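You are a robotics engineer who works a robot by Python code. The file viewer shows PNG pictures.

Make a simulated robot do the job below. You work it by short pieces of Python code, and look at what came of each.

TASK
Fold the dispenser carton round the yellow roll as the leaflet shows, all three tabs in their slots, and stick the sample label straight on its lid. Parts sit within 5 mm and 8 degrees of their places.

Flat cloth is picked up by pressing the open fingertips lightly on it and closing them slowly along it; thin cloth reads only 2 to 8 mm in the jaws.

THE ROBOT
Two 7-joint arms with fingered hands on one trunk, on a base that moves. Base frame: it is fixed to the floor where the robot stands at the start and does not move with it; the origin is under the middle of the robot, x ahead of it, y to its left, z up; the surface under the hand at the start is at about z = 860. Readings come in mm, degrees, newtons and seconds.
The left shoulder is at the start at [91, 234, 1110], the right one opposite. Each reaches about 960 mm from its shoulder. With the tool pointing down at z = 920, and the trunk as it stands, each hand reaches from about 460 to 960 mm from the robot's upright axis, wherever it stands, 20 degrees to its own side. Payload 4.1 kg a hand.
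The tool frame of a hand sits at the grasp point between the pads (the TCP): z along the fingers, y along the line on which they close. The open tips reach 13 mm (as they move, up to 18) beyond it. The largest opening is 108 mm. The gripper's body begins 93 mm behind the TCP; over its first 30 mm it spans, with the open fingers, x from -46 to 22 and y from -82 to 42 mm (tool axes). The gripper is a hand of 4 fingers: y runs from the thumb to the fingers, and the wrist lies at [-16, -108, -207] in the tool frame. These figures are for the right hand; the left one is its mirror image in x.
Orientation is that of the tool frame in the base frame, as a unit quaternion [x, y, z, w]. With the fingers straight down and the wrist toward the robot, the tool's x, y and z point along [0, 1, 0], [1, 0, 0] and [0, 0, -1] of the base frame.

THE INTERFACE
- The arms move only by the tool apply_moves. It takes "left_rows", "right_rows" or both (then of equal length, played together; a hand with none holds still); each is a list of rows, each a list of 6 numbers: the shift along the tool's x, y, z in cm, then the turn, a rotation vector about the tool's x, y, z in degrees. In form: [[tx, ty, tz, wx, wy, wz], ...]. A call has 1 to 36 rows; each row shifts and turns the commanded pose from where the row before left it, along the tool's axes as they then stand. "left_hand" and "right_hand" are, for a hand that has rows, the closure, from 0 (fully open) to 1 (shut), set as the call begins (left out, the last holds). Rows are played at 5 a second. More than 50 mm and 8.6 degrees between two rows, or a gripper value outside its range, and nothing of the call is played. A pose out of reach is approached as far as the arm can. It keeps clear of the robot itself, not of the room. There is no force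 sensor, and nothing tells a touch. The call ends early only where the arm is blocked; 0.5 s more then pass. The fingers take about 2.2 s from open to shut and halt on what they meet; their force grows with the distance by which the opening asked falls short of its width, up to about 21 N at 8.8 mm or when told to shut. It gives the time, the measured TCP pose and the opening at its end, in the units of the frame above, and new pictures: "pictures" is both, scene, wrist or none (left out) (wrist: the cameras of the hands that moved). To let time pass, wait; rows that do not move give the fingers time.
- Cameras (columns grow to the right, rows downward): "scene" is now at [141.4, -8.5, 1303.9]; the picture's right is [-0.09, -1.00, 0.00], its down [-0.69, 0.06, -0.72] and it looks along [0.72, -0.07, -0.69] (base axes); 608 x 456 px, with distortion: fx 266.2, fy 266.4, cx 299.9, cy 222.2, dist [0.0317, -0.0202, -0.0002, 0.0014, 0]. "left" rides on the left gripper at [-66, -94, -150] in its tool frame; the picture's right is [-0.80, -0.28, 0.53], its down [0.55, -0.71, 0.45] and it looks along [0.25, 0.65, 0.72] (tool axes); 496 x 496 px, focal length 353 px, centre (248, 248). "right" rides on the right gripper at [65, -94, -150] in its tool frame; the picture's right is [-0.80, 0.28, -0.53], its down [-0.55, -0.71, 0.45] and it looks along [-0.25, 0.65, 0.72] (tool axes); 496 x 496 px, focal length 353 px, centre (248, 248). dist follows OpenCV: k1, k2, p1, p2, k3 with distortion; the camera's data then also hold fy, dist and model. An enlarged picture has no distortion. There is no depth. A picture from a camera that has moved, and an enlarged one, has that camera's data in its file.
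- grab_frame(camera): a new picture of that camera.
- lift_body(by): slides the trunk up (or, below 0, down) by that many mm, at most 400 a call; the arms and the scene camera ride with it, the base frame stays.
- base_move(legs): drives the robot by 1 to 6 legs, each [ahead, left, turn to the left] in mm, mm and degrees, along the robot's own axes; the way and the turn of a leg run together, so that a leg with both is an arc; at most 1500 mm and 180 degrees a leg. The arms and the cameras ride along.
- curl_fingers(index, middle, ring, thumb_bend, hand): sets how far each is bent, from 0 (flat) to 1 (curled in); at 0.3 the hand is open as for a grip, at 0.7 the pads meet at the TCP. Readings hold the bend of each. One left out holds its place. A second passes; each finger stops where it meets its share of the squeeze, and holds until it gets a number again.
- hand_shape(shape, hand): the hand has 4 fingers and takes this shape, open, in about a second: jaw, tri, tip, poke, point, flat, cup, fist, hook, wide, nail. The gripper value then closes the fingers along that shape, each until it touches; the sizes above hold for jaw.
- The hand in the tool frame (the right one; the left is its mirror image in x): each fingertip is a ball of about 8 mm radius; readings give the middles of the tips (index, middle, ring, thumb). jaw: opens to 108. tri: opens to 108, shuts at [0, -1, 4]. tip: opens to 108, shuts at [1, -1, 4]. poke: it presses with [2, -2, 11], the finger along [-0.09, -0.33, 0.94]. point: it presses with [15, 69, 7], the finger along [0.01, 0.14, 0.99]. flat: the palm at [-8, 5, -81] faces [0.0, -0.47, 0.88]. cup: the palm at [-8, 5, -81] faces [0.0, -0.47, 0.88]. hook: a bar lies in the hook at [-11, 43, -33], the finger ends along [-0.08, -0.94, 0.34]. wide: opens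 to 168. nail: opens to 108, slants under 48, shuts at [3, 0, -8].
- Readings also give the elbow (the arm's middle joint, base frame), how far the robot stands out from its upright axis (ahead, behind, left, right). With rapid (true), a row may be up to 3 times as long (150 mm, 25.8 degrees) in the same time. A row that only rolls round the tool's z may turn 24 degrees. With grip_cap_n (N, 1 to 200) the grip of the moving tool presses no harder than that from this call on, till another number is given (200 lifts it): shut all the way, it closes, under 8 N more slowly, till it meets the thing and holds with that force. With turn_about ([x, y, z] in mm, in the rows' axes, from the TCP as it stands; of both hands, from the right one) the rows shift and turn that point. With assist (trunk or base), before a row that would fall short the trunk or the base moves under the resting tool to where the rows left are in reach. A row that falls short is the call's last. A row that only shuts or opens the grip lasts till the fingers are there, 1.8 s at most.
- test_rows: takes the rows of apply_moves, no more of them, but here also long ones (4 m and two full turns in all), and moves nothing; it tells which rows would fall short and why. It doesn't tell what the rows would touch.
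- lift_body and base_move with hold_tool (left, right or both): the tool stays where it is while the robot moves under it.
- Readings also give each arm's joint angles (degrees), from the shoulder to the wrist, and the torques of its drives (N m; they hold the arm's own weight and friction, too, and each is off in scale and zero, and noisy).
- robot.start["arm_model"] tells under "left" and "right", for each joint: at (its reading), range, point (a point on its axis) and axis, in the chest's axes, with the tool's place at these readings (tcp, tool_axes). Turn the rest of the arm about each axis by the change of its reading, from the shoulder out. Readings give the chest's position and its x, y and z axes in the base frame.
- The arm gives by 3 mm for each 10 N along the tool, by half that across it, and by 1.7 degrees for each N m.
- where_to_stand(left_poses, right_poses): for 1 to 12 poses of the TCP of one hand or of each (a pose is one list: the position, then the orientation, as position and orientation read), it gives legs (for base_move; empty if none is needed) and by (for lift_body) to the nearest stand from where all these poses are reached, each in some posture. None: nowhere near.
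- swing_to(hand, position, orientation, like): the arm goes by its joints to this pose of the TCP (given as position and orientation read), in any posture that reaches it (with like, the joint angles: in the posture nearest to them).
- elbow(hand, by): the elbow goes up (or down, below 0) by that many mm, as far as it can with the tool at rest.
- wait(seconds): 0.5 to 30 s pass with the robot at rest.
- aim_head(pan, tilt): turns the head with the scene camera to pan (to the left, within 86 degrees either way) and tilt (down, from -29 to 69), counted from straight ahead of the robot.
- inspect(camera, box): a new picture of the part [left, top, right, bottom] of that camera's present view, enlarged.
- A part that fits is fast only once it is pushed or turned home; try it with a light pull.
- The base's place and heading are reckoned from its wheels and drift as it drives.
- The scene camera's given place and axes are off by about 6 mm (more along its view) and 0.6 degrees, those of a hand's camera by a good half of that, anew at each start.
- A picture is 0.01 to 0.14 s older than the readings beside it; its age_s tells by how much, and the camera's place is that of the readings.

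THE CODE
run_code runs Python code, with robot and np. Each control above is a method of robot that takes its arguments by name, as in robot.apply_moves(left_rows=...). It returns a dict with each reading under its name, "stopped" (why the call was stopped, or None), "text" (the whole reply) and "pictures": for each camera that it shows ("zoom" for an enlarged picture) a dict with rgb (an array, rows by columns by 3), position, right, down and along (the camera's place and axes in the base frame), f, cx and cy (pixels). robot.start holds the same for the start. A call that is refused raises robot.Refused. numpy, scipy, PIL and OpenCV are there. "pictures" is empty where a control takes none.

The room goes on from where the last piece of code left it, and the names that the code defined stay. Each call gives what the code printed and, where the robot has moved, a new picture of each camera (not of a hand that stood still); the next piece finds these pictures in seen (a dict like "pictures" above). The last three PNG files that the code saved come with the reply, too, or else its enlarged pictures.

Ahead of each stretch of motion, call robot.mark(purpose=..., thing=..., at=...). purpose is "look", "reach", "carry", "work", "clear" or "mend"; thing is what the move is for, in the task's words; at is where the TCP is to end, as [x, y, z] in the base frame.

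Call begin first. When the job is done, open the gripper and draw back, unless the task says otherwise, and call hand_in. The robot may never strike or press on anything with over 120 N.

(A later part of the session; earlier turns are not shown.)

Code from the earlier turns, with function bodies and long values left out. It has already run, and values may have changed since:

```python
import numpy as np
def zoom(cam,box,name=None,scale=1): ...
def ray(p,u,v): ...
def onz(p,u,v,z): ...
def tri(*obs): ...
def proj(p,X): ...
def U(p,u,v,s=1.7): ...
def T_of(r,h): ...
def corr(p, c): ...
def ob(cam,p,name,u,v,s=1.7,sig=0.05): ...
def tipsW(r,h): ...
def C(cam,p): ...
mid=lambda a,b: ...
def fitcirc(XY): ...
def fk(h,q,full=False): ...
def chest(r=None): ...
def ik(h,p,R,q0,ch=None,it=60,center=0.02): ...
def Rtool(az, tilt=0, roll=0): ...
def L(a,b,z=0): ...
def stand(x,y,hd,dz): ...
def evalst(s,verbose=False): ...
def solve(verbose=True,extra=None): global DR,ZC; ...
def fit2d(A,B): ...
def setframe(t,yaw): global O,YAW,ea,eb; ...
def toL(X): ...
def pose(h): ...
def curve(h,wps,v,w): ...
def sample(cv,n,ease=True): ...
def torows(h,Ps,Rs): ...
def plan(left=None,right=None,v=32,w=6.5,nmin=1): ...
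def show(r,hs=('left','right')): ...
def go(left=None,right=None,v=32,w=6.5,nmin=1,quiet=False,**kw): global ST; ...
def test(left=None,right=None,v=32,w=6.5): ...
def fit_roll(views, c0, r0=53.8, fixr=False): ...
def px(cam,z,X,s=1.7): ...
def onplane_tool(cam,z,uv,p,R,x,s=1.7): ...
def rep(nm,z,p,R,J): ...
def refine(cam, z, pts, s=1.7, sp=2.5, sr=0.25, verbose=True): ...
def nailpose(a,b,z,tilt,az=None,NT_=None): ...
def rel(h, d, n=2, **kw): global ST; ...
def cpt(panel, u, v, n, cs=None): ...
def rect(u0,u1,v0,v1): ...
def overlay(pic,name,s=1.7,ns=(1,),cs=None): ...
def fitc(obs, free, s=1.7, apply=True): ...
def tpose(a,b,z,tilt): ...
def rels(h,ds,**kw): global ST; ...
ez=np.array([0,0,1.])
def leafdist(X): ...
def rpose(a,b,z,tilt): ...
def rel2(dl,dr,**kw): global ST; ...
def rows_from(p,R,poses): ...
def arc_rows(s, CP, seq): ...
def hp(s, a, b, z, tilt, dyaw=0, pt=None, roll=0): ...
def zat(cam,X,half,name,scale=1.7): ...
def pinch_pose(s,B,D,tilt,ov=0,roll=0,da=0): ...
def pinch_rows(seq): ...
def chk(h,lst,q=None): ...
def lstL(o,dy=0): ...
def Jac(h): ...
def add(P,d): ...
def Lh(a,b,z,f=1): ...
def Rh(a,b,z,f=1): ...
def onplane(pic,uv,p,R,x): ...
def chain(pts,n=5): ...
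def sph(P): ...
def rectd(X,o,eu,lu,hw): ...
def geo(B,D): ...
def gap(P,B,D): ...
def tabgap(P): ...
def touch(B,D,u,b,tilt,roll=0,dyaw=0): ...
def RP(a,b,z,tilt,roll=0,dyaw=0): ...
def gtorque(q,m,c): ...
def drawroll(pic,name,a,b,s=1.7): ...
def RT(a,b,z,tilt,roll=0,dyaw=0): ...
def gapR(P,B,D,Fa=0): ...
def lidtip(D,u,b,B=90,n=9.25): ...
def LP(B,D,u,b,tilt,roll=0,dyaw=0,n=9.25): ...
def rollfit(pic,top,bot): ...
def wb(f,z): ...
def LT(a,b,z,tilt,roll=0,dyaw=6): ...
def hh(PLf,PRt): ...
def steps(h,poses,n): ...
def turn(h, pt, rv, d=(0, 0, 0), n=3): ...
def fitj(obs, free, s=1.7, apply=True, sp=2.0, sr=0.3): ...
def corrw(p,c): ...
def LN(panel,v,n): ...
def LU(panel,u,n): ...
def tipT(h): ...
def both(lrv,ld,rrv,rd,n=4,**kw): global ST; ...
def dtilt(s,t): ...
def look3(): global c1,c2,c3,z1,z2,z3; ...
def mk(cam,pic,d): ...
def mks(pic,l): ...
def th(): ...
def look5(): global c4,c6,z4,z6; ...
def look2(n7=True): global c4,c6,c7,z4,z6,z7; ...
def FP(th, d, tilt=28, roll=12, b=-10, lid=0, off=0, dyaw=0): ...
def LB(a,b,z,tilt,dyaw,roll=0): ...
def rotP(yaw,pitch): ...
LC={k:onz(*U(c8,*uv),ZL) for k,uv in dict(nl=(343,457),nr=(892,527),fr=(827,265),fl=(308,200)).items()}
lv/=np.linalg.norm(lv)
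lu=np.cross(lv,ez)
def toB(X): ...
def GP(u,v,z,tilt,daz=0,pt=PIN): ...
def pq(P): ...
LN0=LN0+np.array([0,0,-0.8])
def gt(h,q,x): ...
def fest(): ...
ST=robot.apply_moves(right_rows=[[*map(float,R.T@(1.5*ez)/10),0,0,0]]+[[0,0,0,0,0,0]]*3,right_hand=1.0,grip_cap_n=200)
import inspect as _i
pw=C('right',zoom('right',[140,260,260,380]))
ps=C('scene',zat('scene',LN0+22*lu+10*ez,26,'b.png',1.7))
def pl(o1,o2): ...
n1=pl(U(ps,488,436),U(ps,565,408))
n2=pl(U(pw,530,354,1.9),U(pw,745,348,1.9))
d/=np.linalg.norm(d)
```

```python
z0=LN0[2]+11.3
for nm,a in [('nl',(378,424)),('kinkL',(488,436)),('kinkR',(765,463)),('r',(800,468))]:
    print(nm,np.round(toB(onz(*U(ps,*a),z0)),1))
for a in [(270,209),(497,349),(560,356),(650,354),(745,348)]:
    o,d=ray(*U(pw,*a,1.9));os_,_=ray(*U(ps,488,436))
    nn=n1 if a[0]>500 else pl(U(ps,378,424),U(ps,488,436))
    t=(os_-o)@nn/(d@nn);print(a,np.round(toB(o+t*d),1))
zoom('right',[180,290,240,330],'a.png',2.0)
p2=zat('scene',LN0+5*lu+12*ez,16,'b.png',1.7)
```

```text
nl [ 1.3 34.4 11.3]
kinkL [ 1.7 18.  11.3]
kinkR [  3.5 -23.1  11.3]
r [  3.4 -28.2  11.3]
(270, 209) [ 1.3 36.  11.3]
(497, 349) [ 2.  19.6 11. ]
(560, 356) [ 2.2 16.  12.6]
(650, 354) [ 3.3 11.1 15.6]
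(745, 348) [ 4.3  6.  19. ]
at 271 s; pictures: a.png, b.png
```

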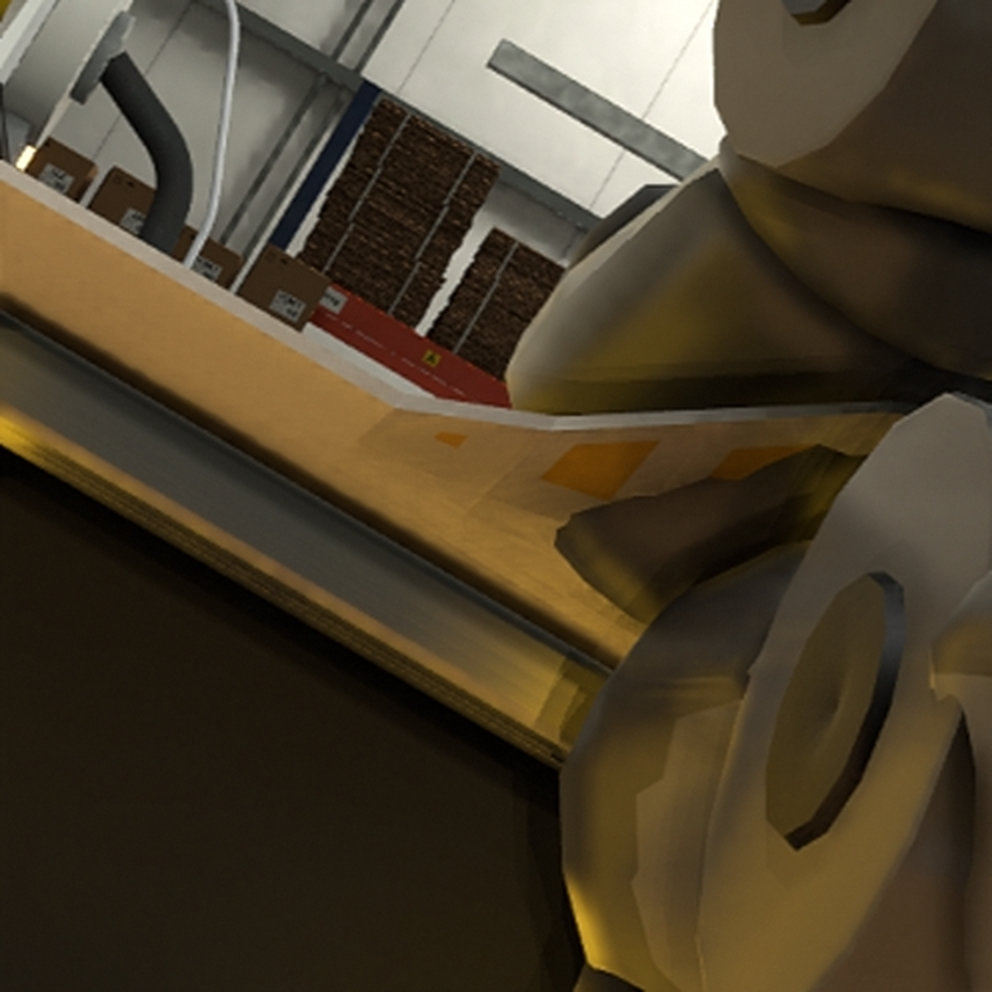

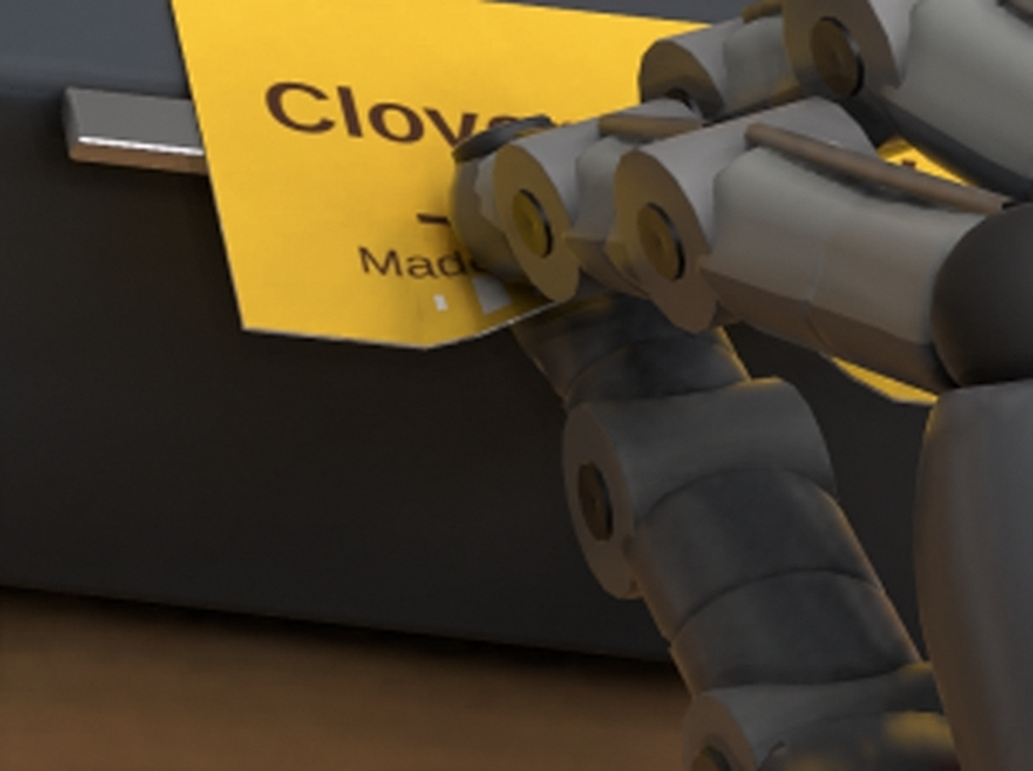

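```python
robot.mark(purpose='mend',thing='label dispenser',at=[float(x) for x in pose('right')[0]-7*lu-10.5*ez])
fest()
rel2(None,[-0.5*lu-3*ez,-0.5*lu-4*ez,-0.5*lu-4*ez,-0.5*lu-4*ez,-4*ez])
fest();print(np.round(toB(tipsW(ST,'right')),1))
pw=C('right',zoom('right',[140,260,260,380],'a.png',1.9))
ps=C('scene',zat('scene',LN0+22*lu+10*ez,26,'b.png',1.7))
```

```text
excess wrist torque [-0.79  3.42  0.11] all [4.43, 2.16, 2.63, 19.22, -1.62, 4.38, 0.18]
t 272.3 stopped: None
right [ 497.1 -433.9  942.5] L [-126.4  -269.86   81.2 ] open 0.1 tri q [-23.4, 3.6, -4.5, 129.2, -17.5, -5.3, 20.2] elbow [-36.4, -591.5, 851.8]
   tips L [[-124.3, -261.5, 81.3], [-120.6, -277.5, 82.0], [-183.0, -312.8, 107.9], [-127.3, -270.1, 73.2]] tool [[7.5, 1.9, 3.7], [-8.9, 2.3, 2.9], [-26.7, -4.3, -70.9], [0.0, -7.6, 2.6]]
excess wrist torque [ 0.06  0.31 -0.14] all [1.56, 0.8, 1.28, 10.85, -0.77, 1.27, -0.07]
[[  8.    7.3   6.7]
 [ 11.   -8.8   7.4]
 [-52.9 -41.2  33.3]
 [  4.6  -1.1  -1.4]]
at 272 s; pictures: scene, right, a.png, b.png
```

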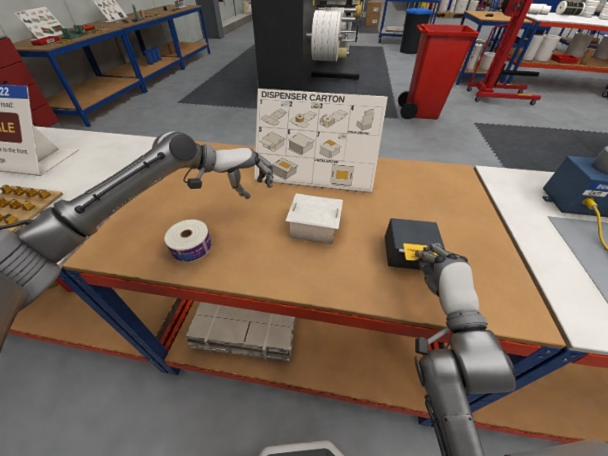

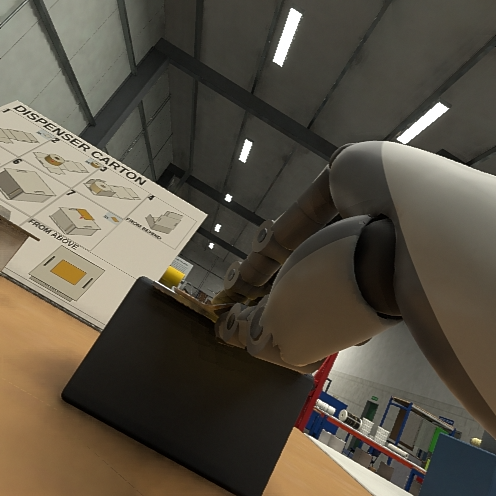

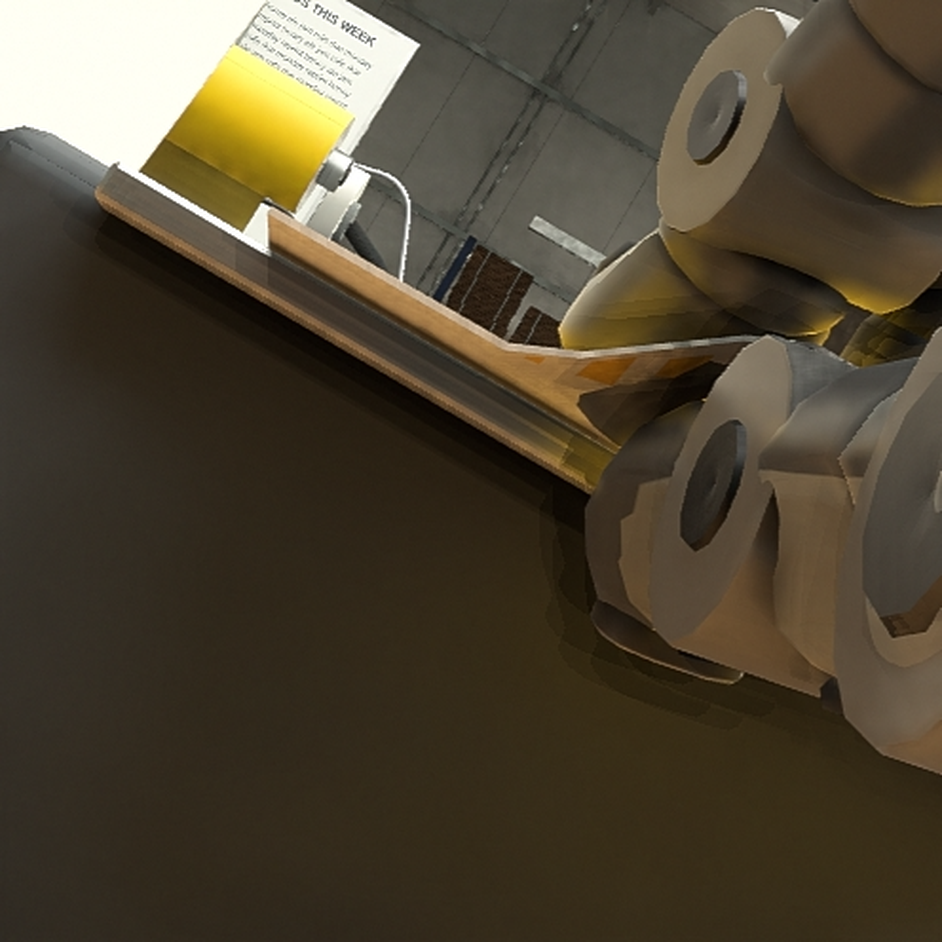

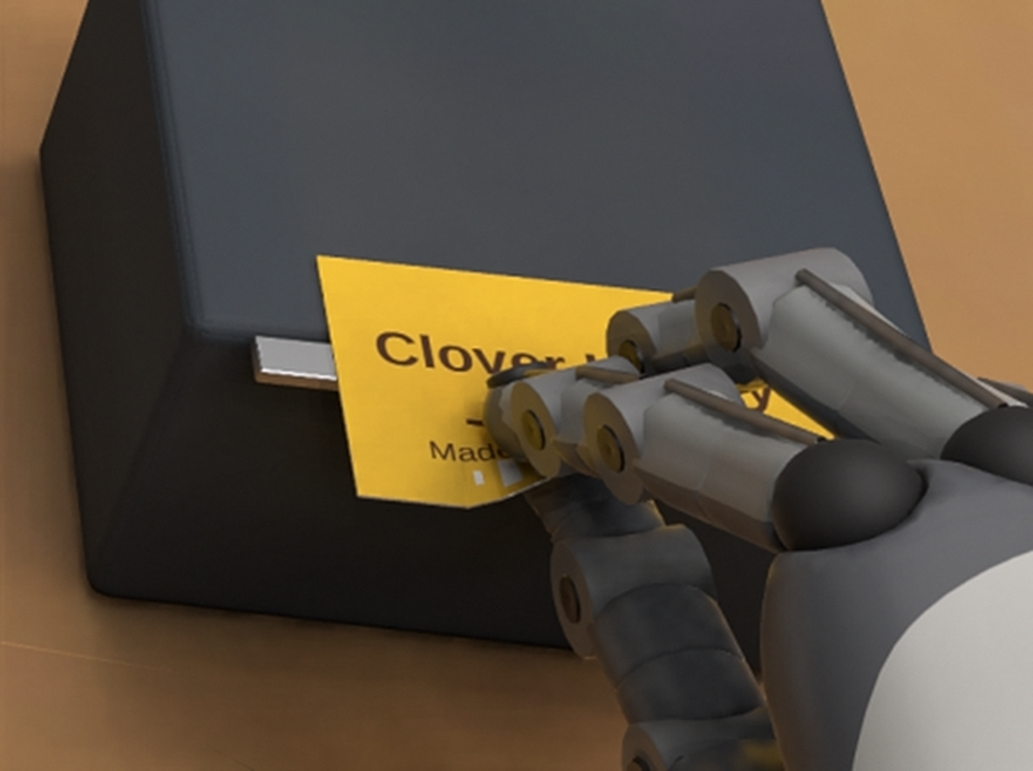

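```python
for nm,a,b in [('near-left',(357,497),(270,204)),('kink',(468,508),(503,345)),('plate left front top',(256,369),(112,165))]:
    X,e=tri(U(ps,*a),U(pw,*b,1.9));print(nm,np.round(toB(X),1),np.round(e,2))
print('far-left',np.round(toB(onz(*U(ps,317,256),LN0[2]+0.8)),1),'near-left',np.round(toB(onz(*U(ps,357,497),LN0[2]+0.8)),1),'far',np.round(toB(onz(*U(ps,670,293),LN0[2]+0.8)),1))
zoom('right',[205,285,265,335],'a.png',2.0)
zoom('right',[225,290,255,315],'c.png',2.0)
p2=zat('scene',LN0+5*lu-10*lv,16,'b.png',1.7)
```

```text
near-left [-6.  35.4  0.6] [0.74 0.74]
kink [-5.1 18.6  0.4] [0.79 0.79]
plate left front top [18.8 48.  -0.5] [0.68 0.68]
far-left [44.5 35.5  0.8] near-left [-6.  34.7  0.8] far [ 46.1 -20.6   0.8]
at 272 s; pictures: a.png, c.png, b.png
```

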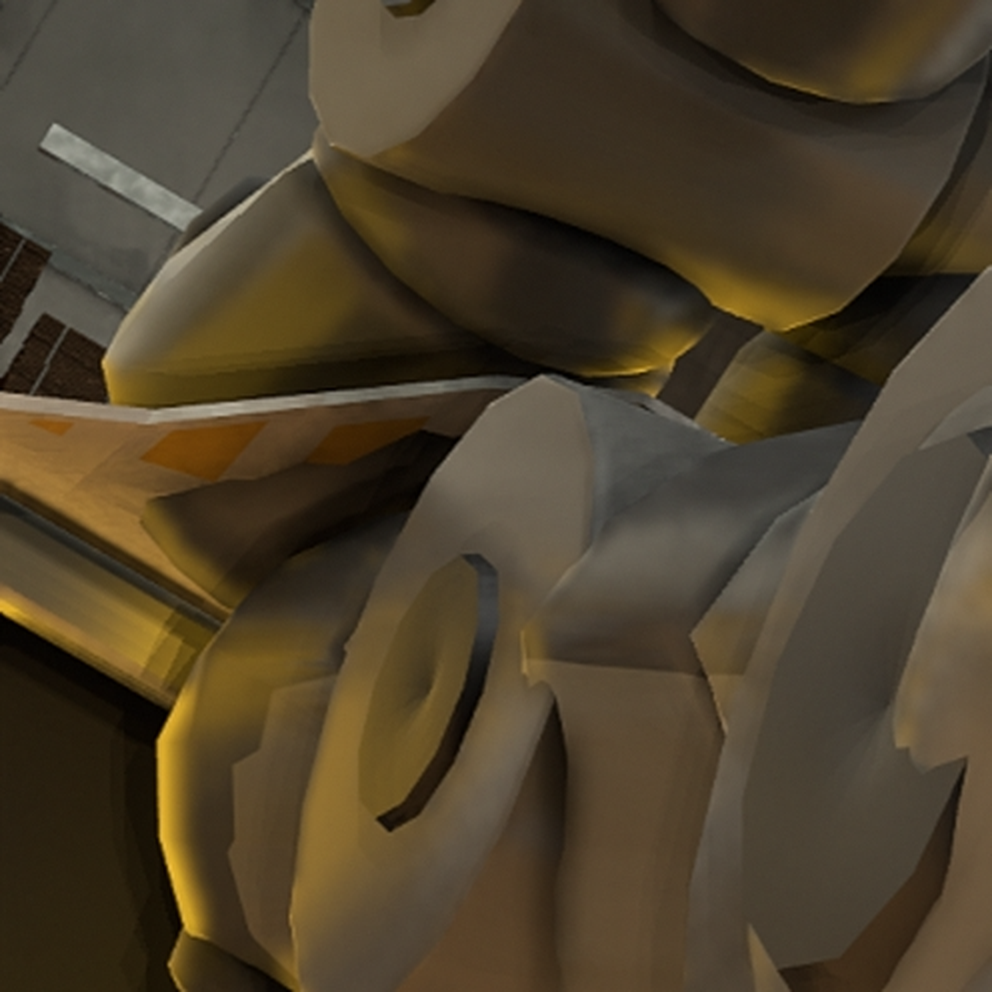

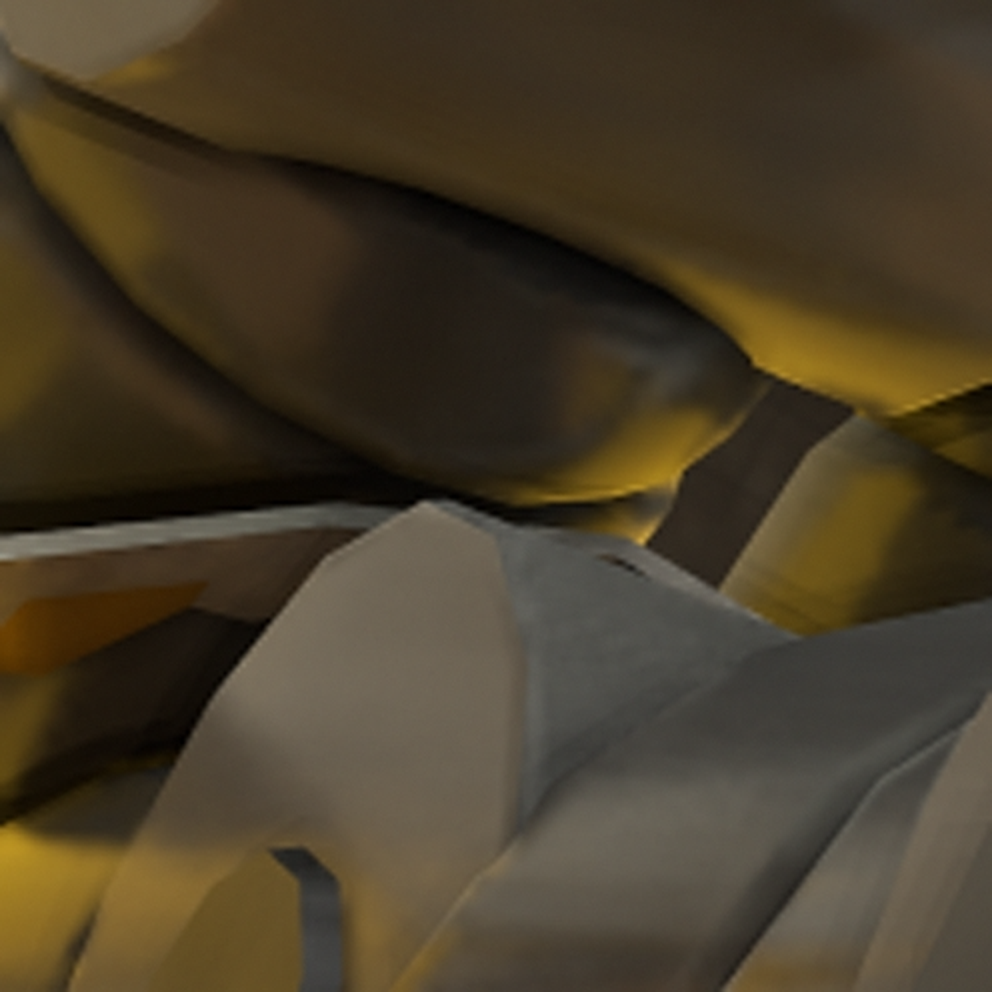

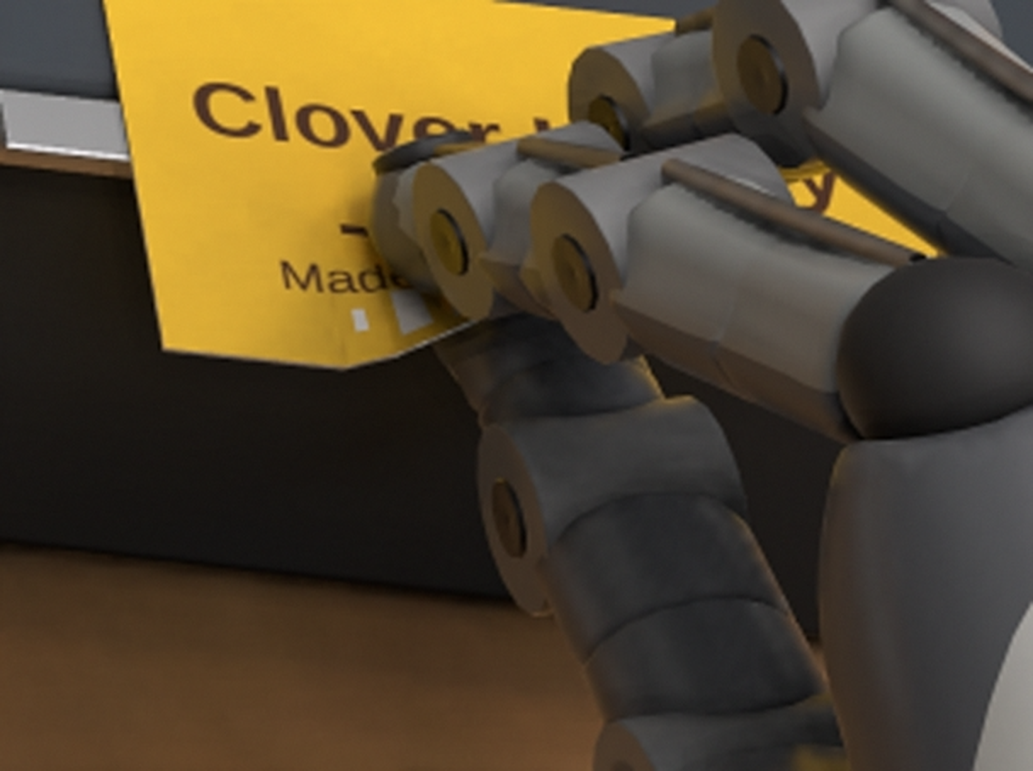

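```python
PIN2=np.array([0,-2.5,3.0])
for daz in (4,8,12):
    print(daz);test(right=[GP(2.5,-28,3.5,72,daz,PIN2)])
p,R=pose('right');print(np.degrees(np.arcsin(-R[2,2])), toB(p+R@PIN2))
```

```text
4
2 every row is in reach
right fingertips at the last pose, as now bent (base frame): [[501.0, -452.0, 943.0], [503.0, -469.0, 943.0], [436.0, -501.0, 960.0], [498.0, -460.0, 933.0]]
8
2 every row is in reach
right fingertips at the last pose, as now bent (base frame): [[500.0, -452.0, 943.0], [504.0, -469.0, 943.0], [439.0, -505.0, 961.0], [498.0, -460.0, 933.0]]
12
2 every row is in reach
right fingertips at the last pose, as now bent (base frame): [[499.0, -452.0, 943.0], [504.0, -468.0, 943.0], [442.0, -510.0, 961.0], [498.0, -460.0, 933.0]]
25.637460220043348 [ 7.15 -0.57  3.05]
at 272 s; pictures: scene
```

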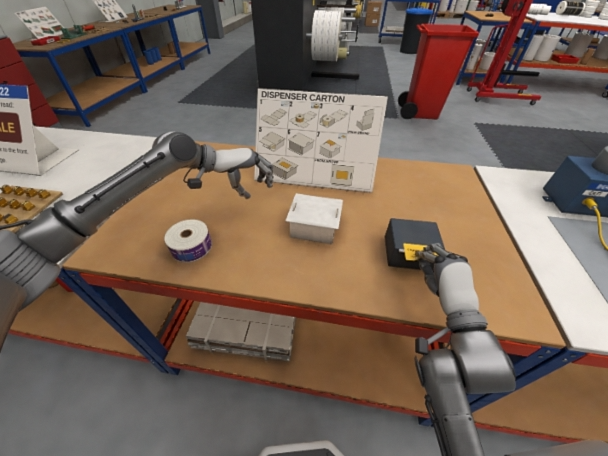

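```python
T=GP(2.5,-28,3.5,72,4,PIN2)
robot.mark(purpose='mend',thing='sample label',at=[float(x) for x in T[0]])
ST=robot.apply_moves(right_rows=[[0,0,0,0,0,0]],right_hand=0.72)
go(right=[T],v=12,w=4)
fest();print(np.round(toB(tipsW(ST,'right')),1))
pw=C('right',zoom('right',[120,240,280,400],'a.png',1.9))
ps=C('scene',zat('scene',LN0+15*lu-10*lv,26,'b.png',1.7))
```

```text
t 275.3 stopped: None
right [ 495.7 -462.   943.3] L [-130.45 -297.7    82.  ] open 30.8 tri q [-24.3, -8.0, 1.6, 125.3, -19.5, 7.7, 14.6] elbow [-59.0, -523.8, 853.6]
   tips L [[-119.7, -286.1, 102.8], [-118.5, -305.0, 102.7], [-186.6, -330.7, 93.9], [-134.4, -299.0, 58.2]] tool [[10.3, 23.5, 5.0], [-8.6, 23.1, 4.2], [-26.8, -7.1, -60.1], [-0.8, -23.9, 3.5]]
   err right [-0.12 -0.43  0.6 ] [-0.24 -0.1  -0.39] rows 3
excess wrist torque [-0.06  0.21 -0.12] all [-0.01, -1.72, 0.49, 10.96, -0.87, 1.14, -0.05]
[[ 11.6 -17.4  28.2]
 [ 11.9 -36.3  28.1]
 [-57.3 -59.   19.3]
 [ -3.7 -29.7 -16.4]]
at 275 s; pictures: scene, right, a.png, b.png
```

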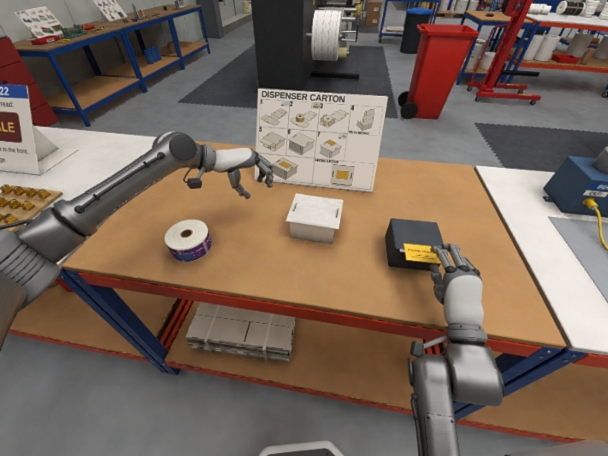

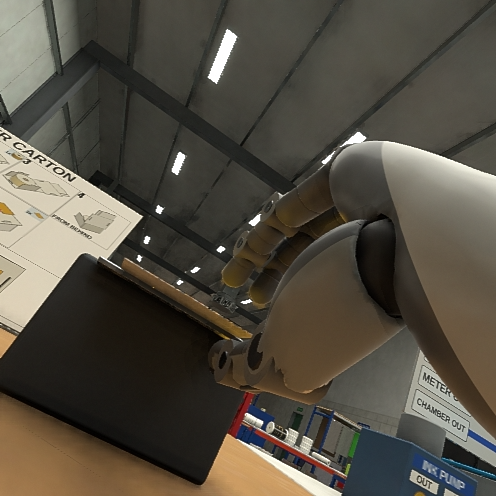

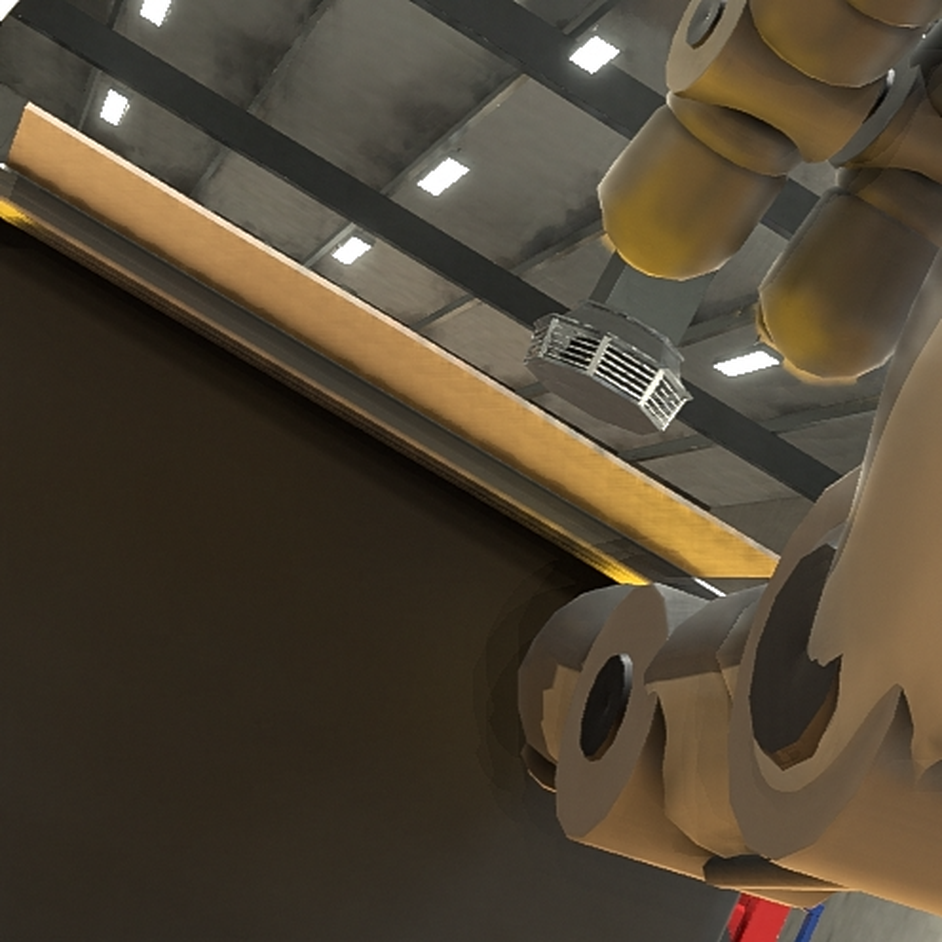

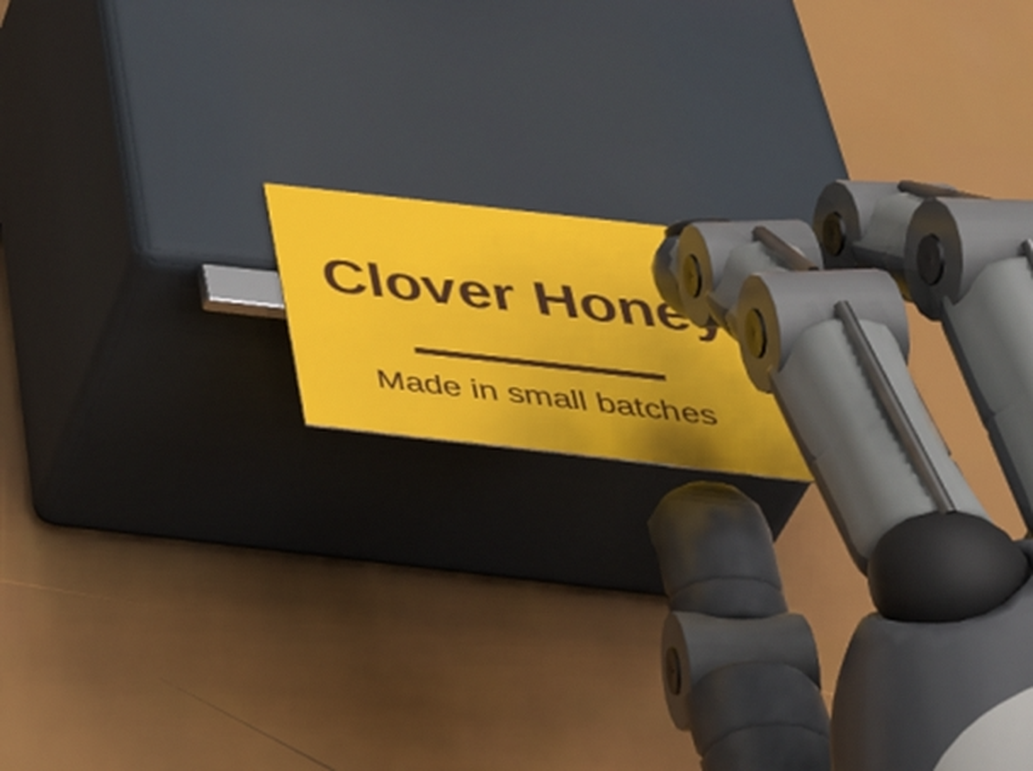

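```python
robot.mark(purpose='reach',thing='sample label',at=[float(x) for x in T[0]])
ST=robot.apply_moves(right_rows=[[0,0,0,0,0,0]],right_hand=1.0,grip_cap_n=10)
show(ST,['right']);fest();print(np.round(toB(tipsW(ST,'right')),1))
pw=C('right',zoom('right',[120,240,280,400],'a.png',1.9))
ps=C('scene',zat('scene',LN0+15*lu-10*lv,26,'b.png',1.7))
```

```text
t 277.0 stopped: None
right [ 495.2 -461.7  943.7] L [-130.92 -297.35   82.4 ] open 0.1 tri q [-24.4, -8.0, 1.5, 125.5, -19.6, 7.5, 14.5] elbow [-59.2, -525.1, 851.8]
   tips L [[-127.1, -287.8, 85.1], [-125.4, -305.9, 85.4], [-187.0, -330.5, 94.3], [-131.2, -296.3, 70.5]] tool [[9.1, 4.1, 3.8], [-9.1, 4.2, 3.4], [-26.8, -7.1, -60.1], [1.1, -11.4, 3.5]]
excess wrist torque [ 0.05  0.27 -0.18] all [0.87, -1.0, 0.91, 10.37, -0.76, 1.2, -0.11]
[[  4.1 -18.8  10.5]
 [  4.9 -37.   10.8]
 [-57.7 -58.7  19.7]
 [ -0.5 -27.1  -4.1]]
at 277 s; pictures: scene, right, a.png, b.png
```

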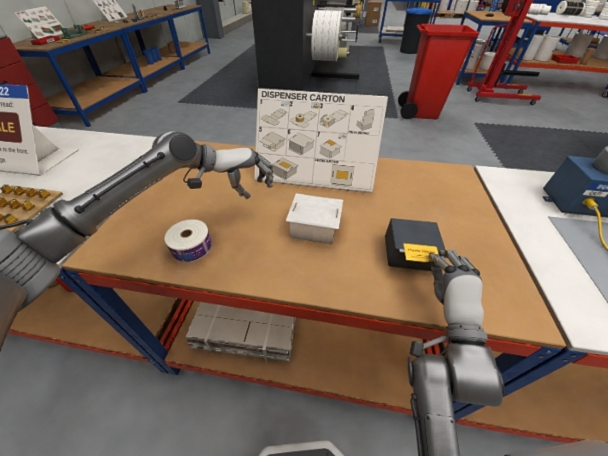

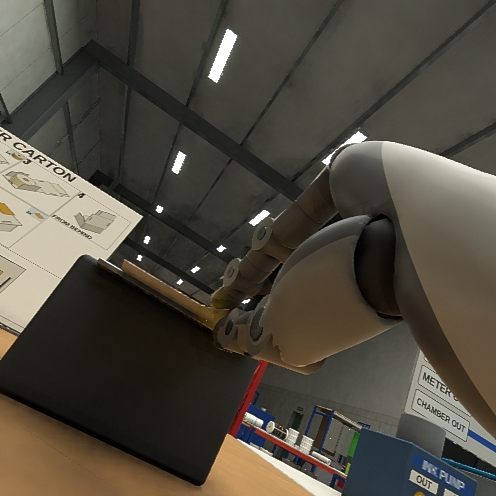

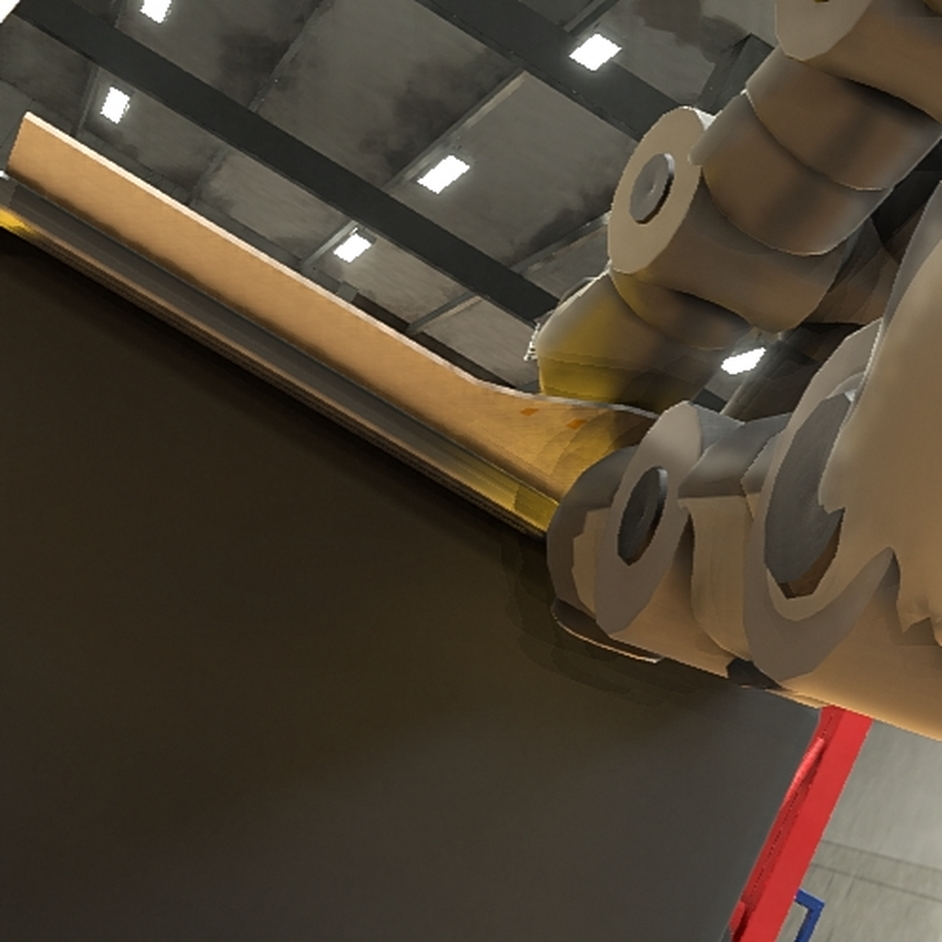

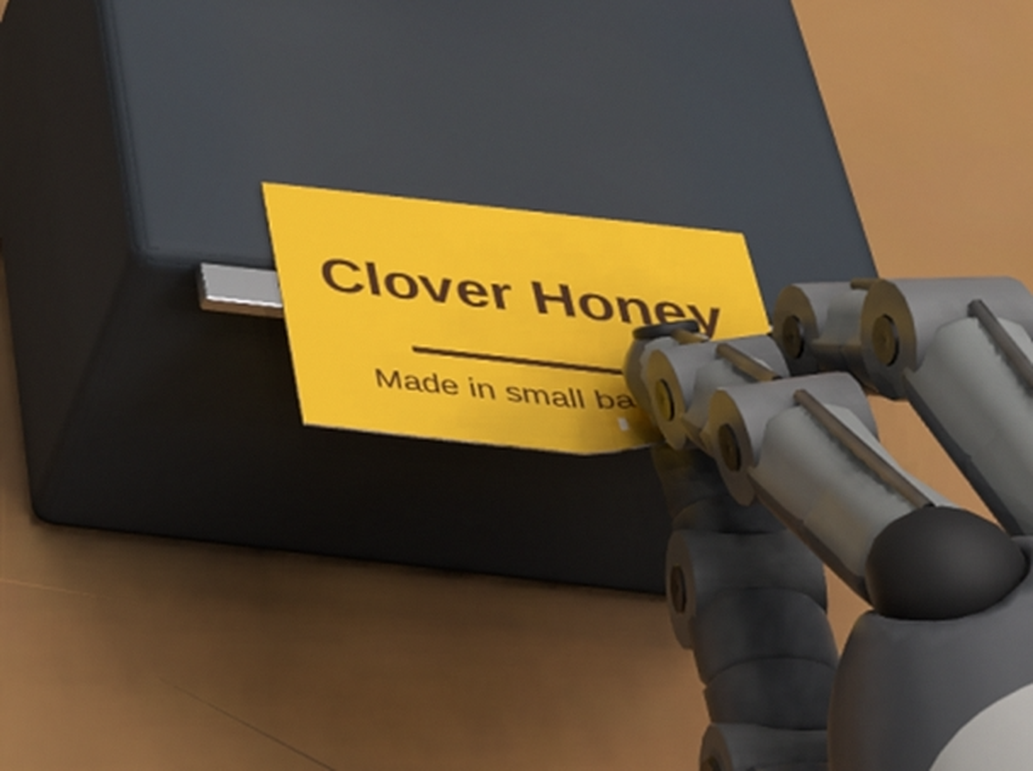

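```python
robot.mark(purpose='work',thing='sample label',at=[float(x) for x in pose('right')[0]+8*ez-2*lu])
rel2(None,[-1*lu+4*ez,-1*lu+4*ez])
fest();print(np.round(toB(tipsW(ST,'right')),1))
pw=C('right',zoom('right',[120,240,280,400],'a.png',1.9))
ps=C('scene',zat('scene',LN0+15*lu-10*lv,26,'b.png',1.7))
```

```text
t 277.9 stopped: None
right [ 495.8 -461.6  949.4] L [-130.32 -297.31   88.1 ] open 0.1 tri q [-24.3, -7.8, 1.1, 126.6, -19.9, 6.1, 14.8] elbow [-60.9, -525.2, 849.2]
   tips L [[-127.7, -288.3, 86.9], [-125.2, -306.8, 89.0], [-194.4, -331.8, 103.7], [-131.3, -296.3, 76.3]] tool [[8.7, 0.0, 3.8], [-10.0, 2.1, 3.5], [-27.2, -6.4, -69.0], [1.2, -11.5, 2.9]]
excess wrist torque [-0.2   1.5  -0.08] all [0.07, -0.22, 1.85, 14.87, -1.01, 2.43, -0.01]
[[  3.4 -19.3  12.3]
 [  5.  -37.9  14.4]
 [-65.2 -59.7  29.1]
 [ -0.5 -27.1   1.7]]
at 278 s; pictures: scene, right, a.png, b.png
```

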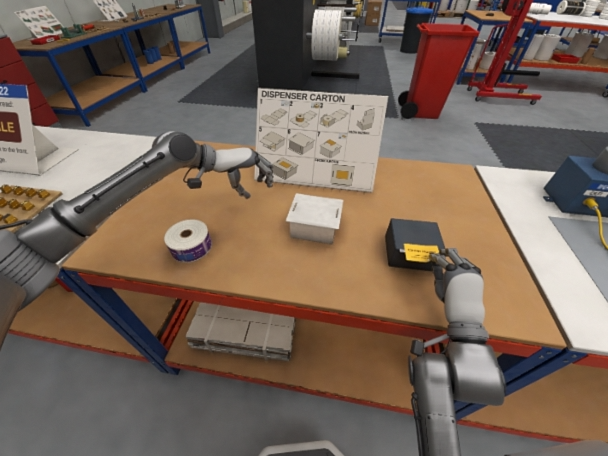

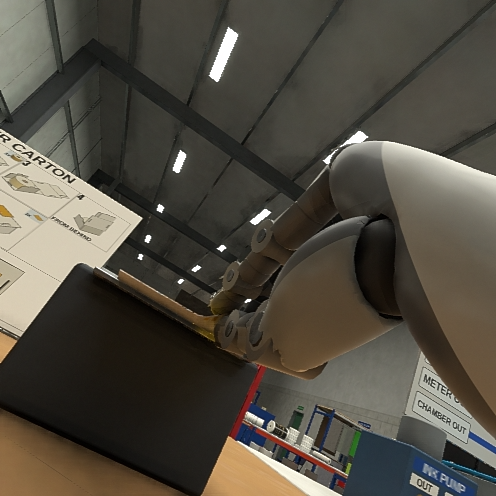

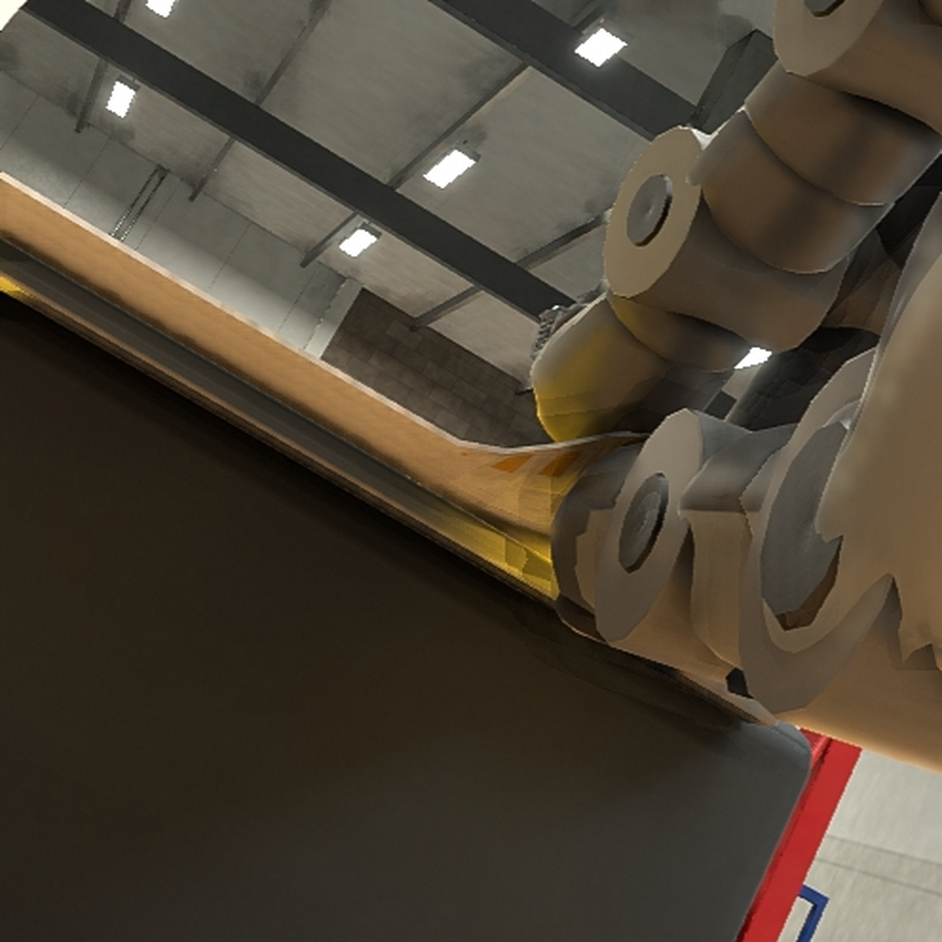

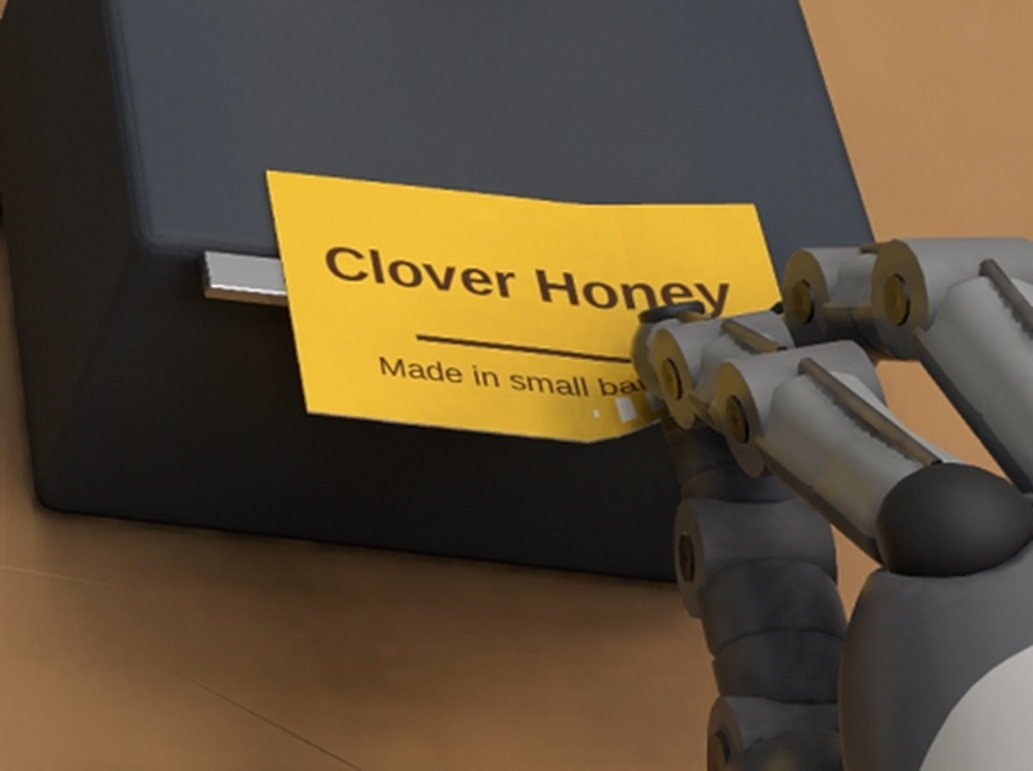

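```python
p,R=pose('right');Hh=LN0+3*lu-15.3*lv+0.6*ez
rows,Tend=turn('right',R.T@(Hh-p),-16*lu,2*ez,3)
print(np.round(rows,2));print(robot.test_rows(right_rows=rows)['text'][:300])
ST=robot.apply_moves(right_rows=rows);show(ST,['right'])
fest();print(np.round(toB(tipsW(ST,'right')),1))
pw=C('right',zoom('right',[120,240,280,400],'a.png',1.9))
ps=C('scene',zat('scene',LN0+15*lu-10*lv,26,'b.png',1.7))
```

```text
[[ 0.12  0.17 -0.05  0.35 -1.66 -5.05]
 [ 0.12  0.17 -0.05  0.35 -1.66 -5.05]
 [ 0.11  0.17 -0.05  0.35 -1.66 -5.05]]
every row is in reach
right fingertips at the last pose, as now bent (base frame): [[495.0, -449.0, 954.0], [500.0, -466.0, 961.0], [432.0, -493.0, 980.0], [493.0, -461.0, 945.0]]
t 279.0 stopped: None
right [ 493.1 -458.4  955.9] L [-132.7  -293.87   94.6 ] open 0.1 tri q [-25.1, -1.8, -2.2, 129.5, -17.7, 1.8, 0.0] elbow [-56.7, -563.3, 851.5]
   tips L [[-130.1, -285.2, 92.8], [-127.7, -302.7, 98.2], [-198.6, -322.9, 120.8], [-133.0, -295.5, 84.0]] tool [[8.5, 1.7, 3.2], [-10.0, 2.1, 3.5], [-28.0, -4.3, -71.2], [1.4, -10.2, 3.0]]
excess wrist torque [ 0.06  0.22 -0.18] all [0.03, 0.06, 1.23, 10.72, -0.71, 1.16, -0.07]
[[  1.2 -16.1  18.2]
 [  2.8 -33.7  23.6]
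 [-69.  -50.6  46.2]
 [ -2.2 -26.2   9.4]]
at 279 s; pictures: scene, right, a.png, b.png
```

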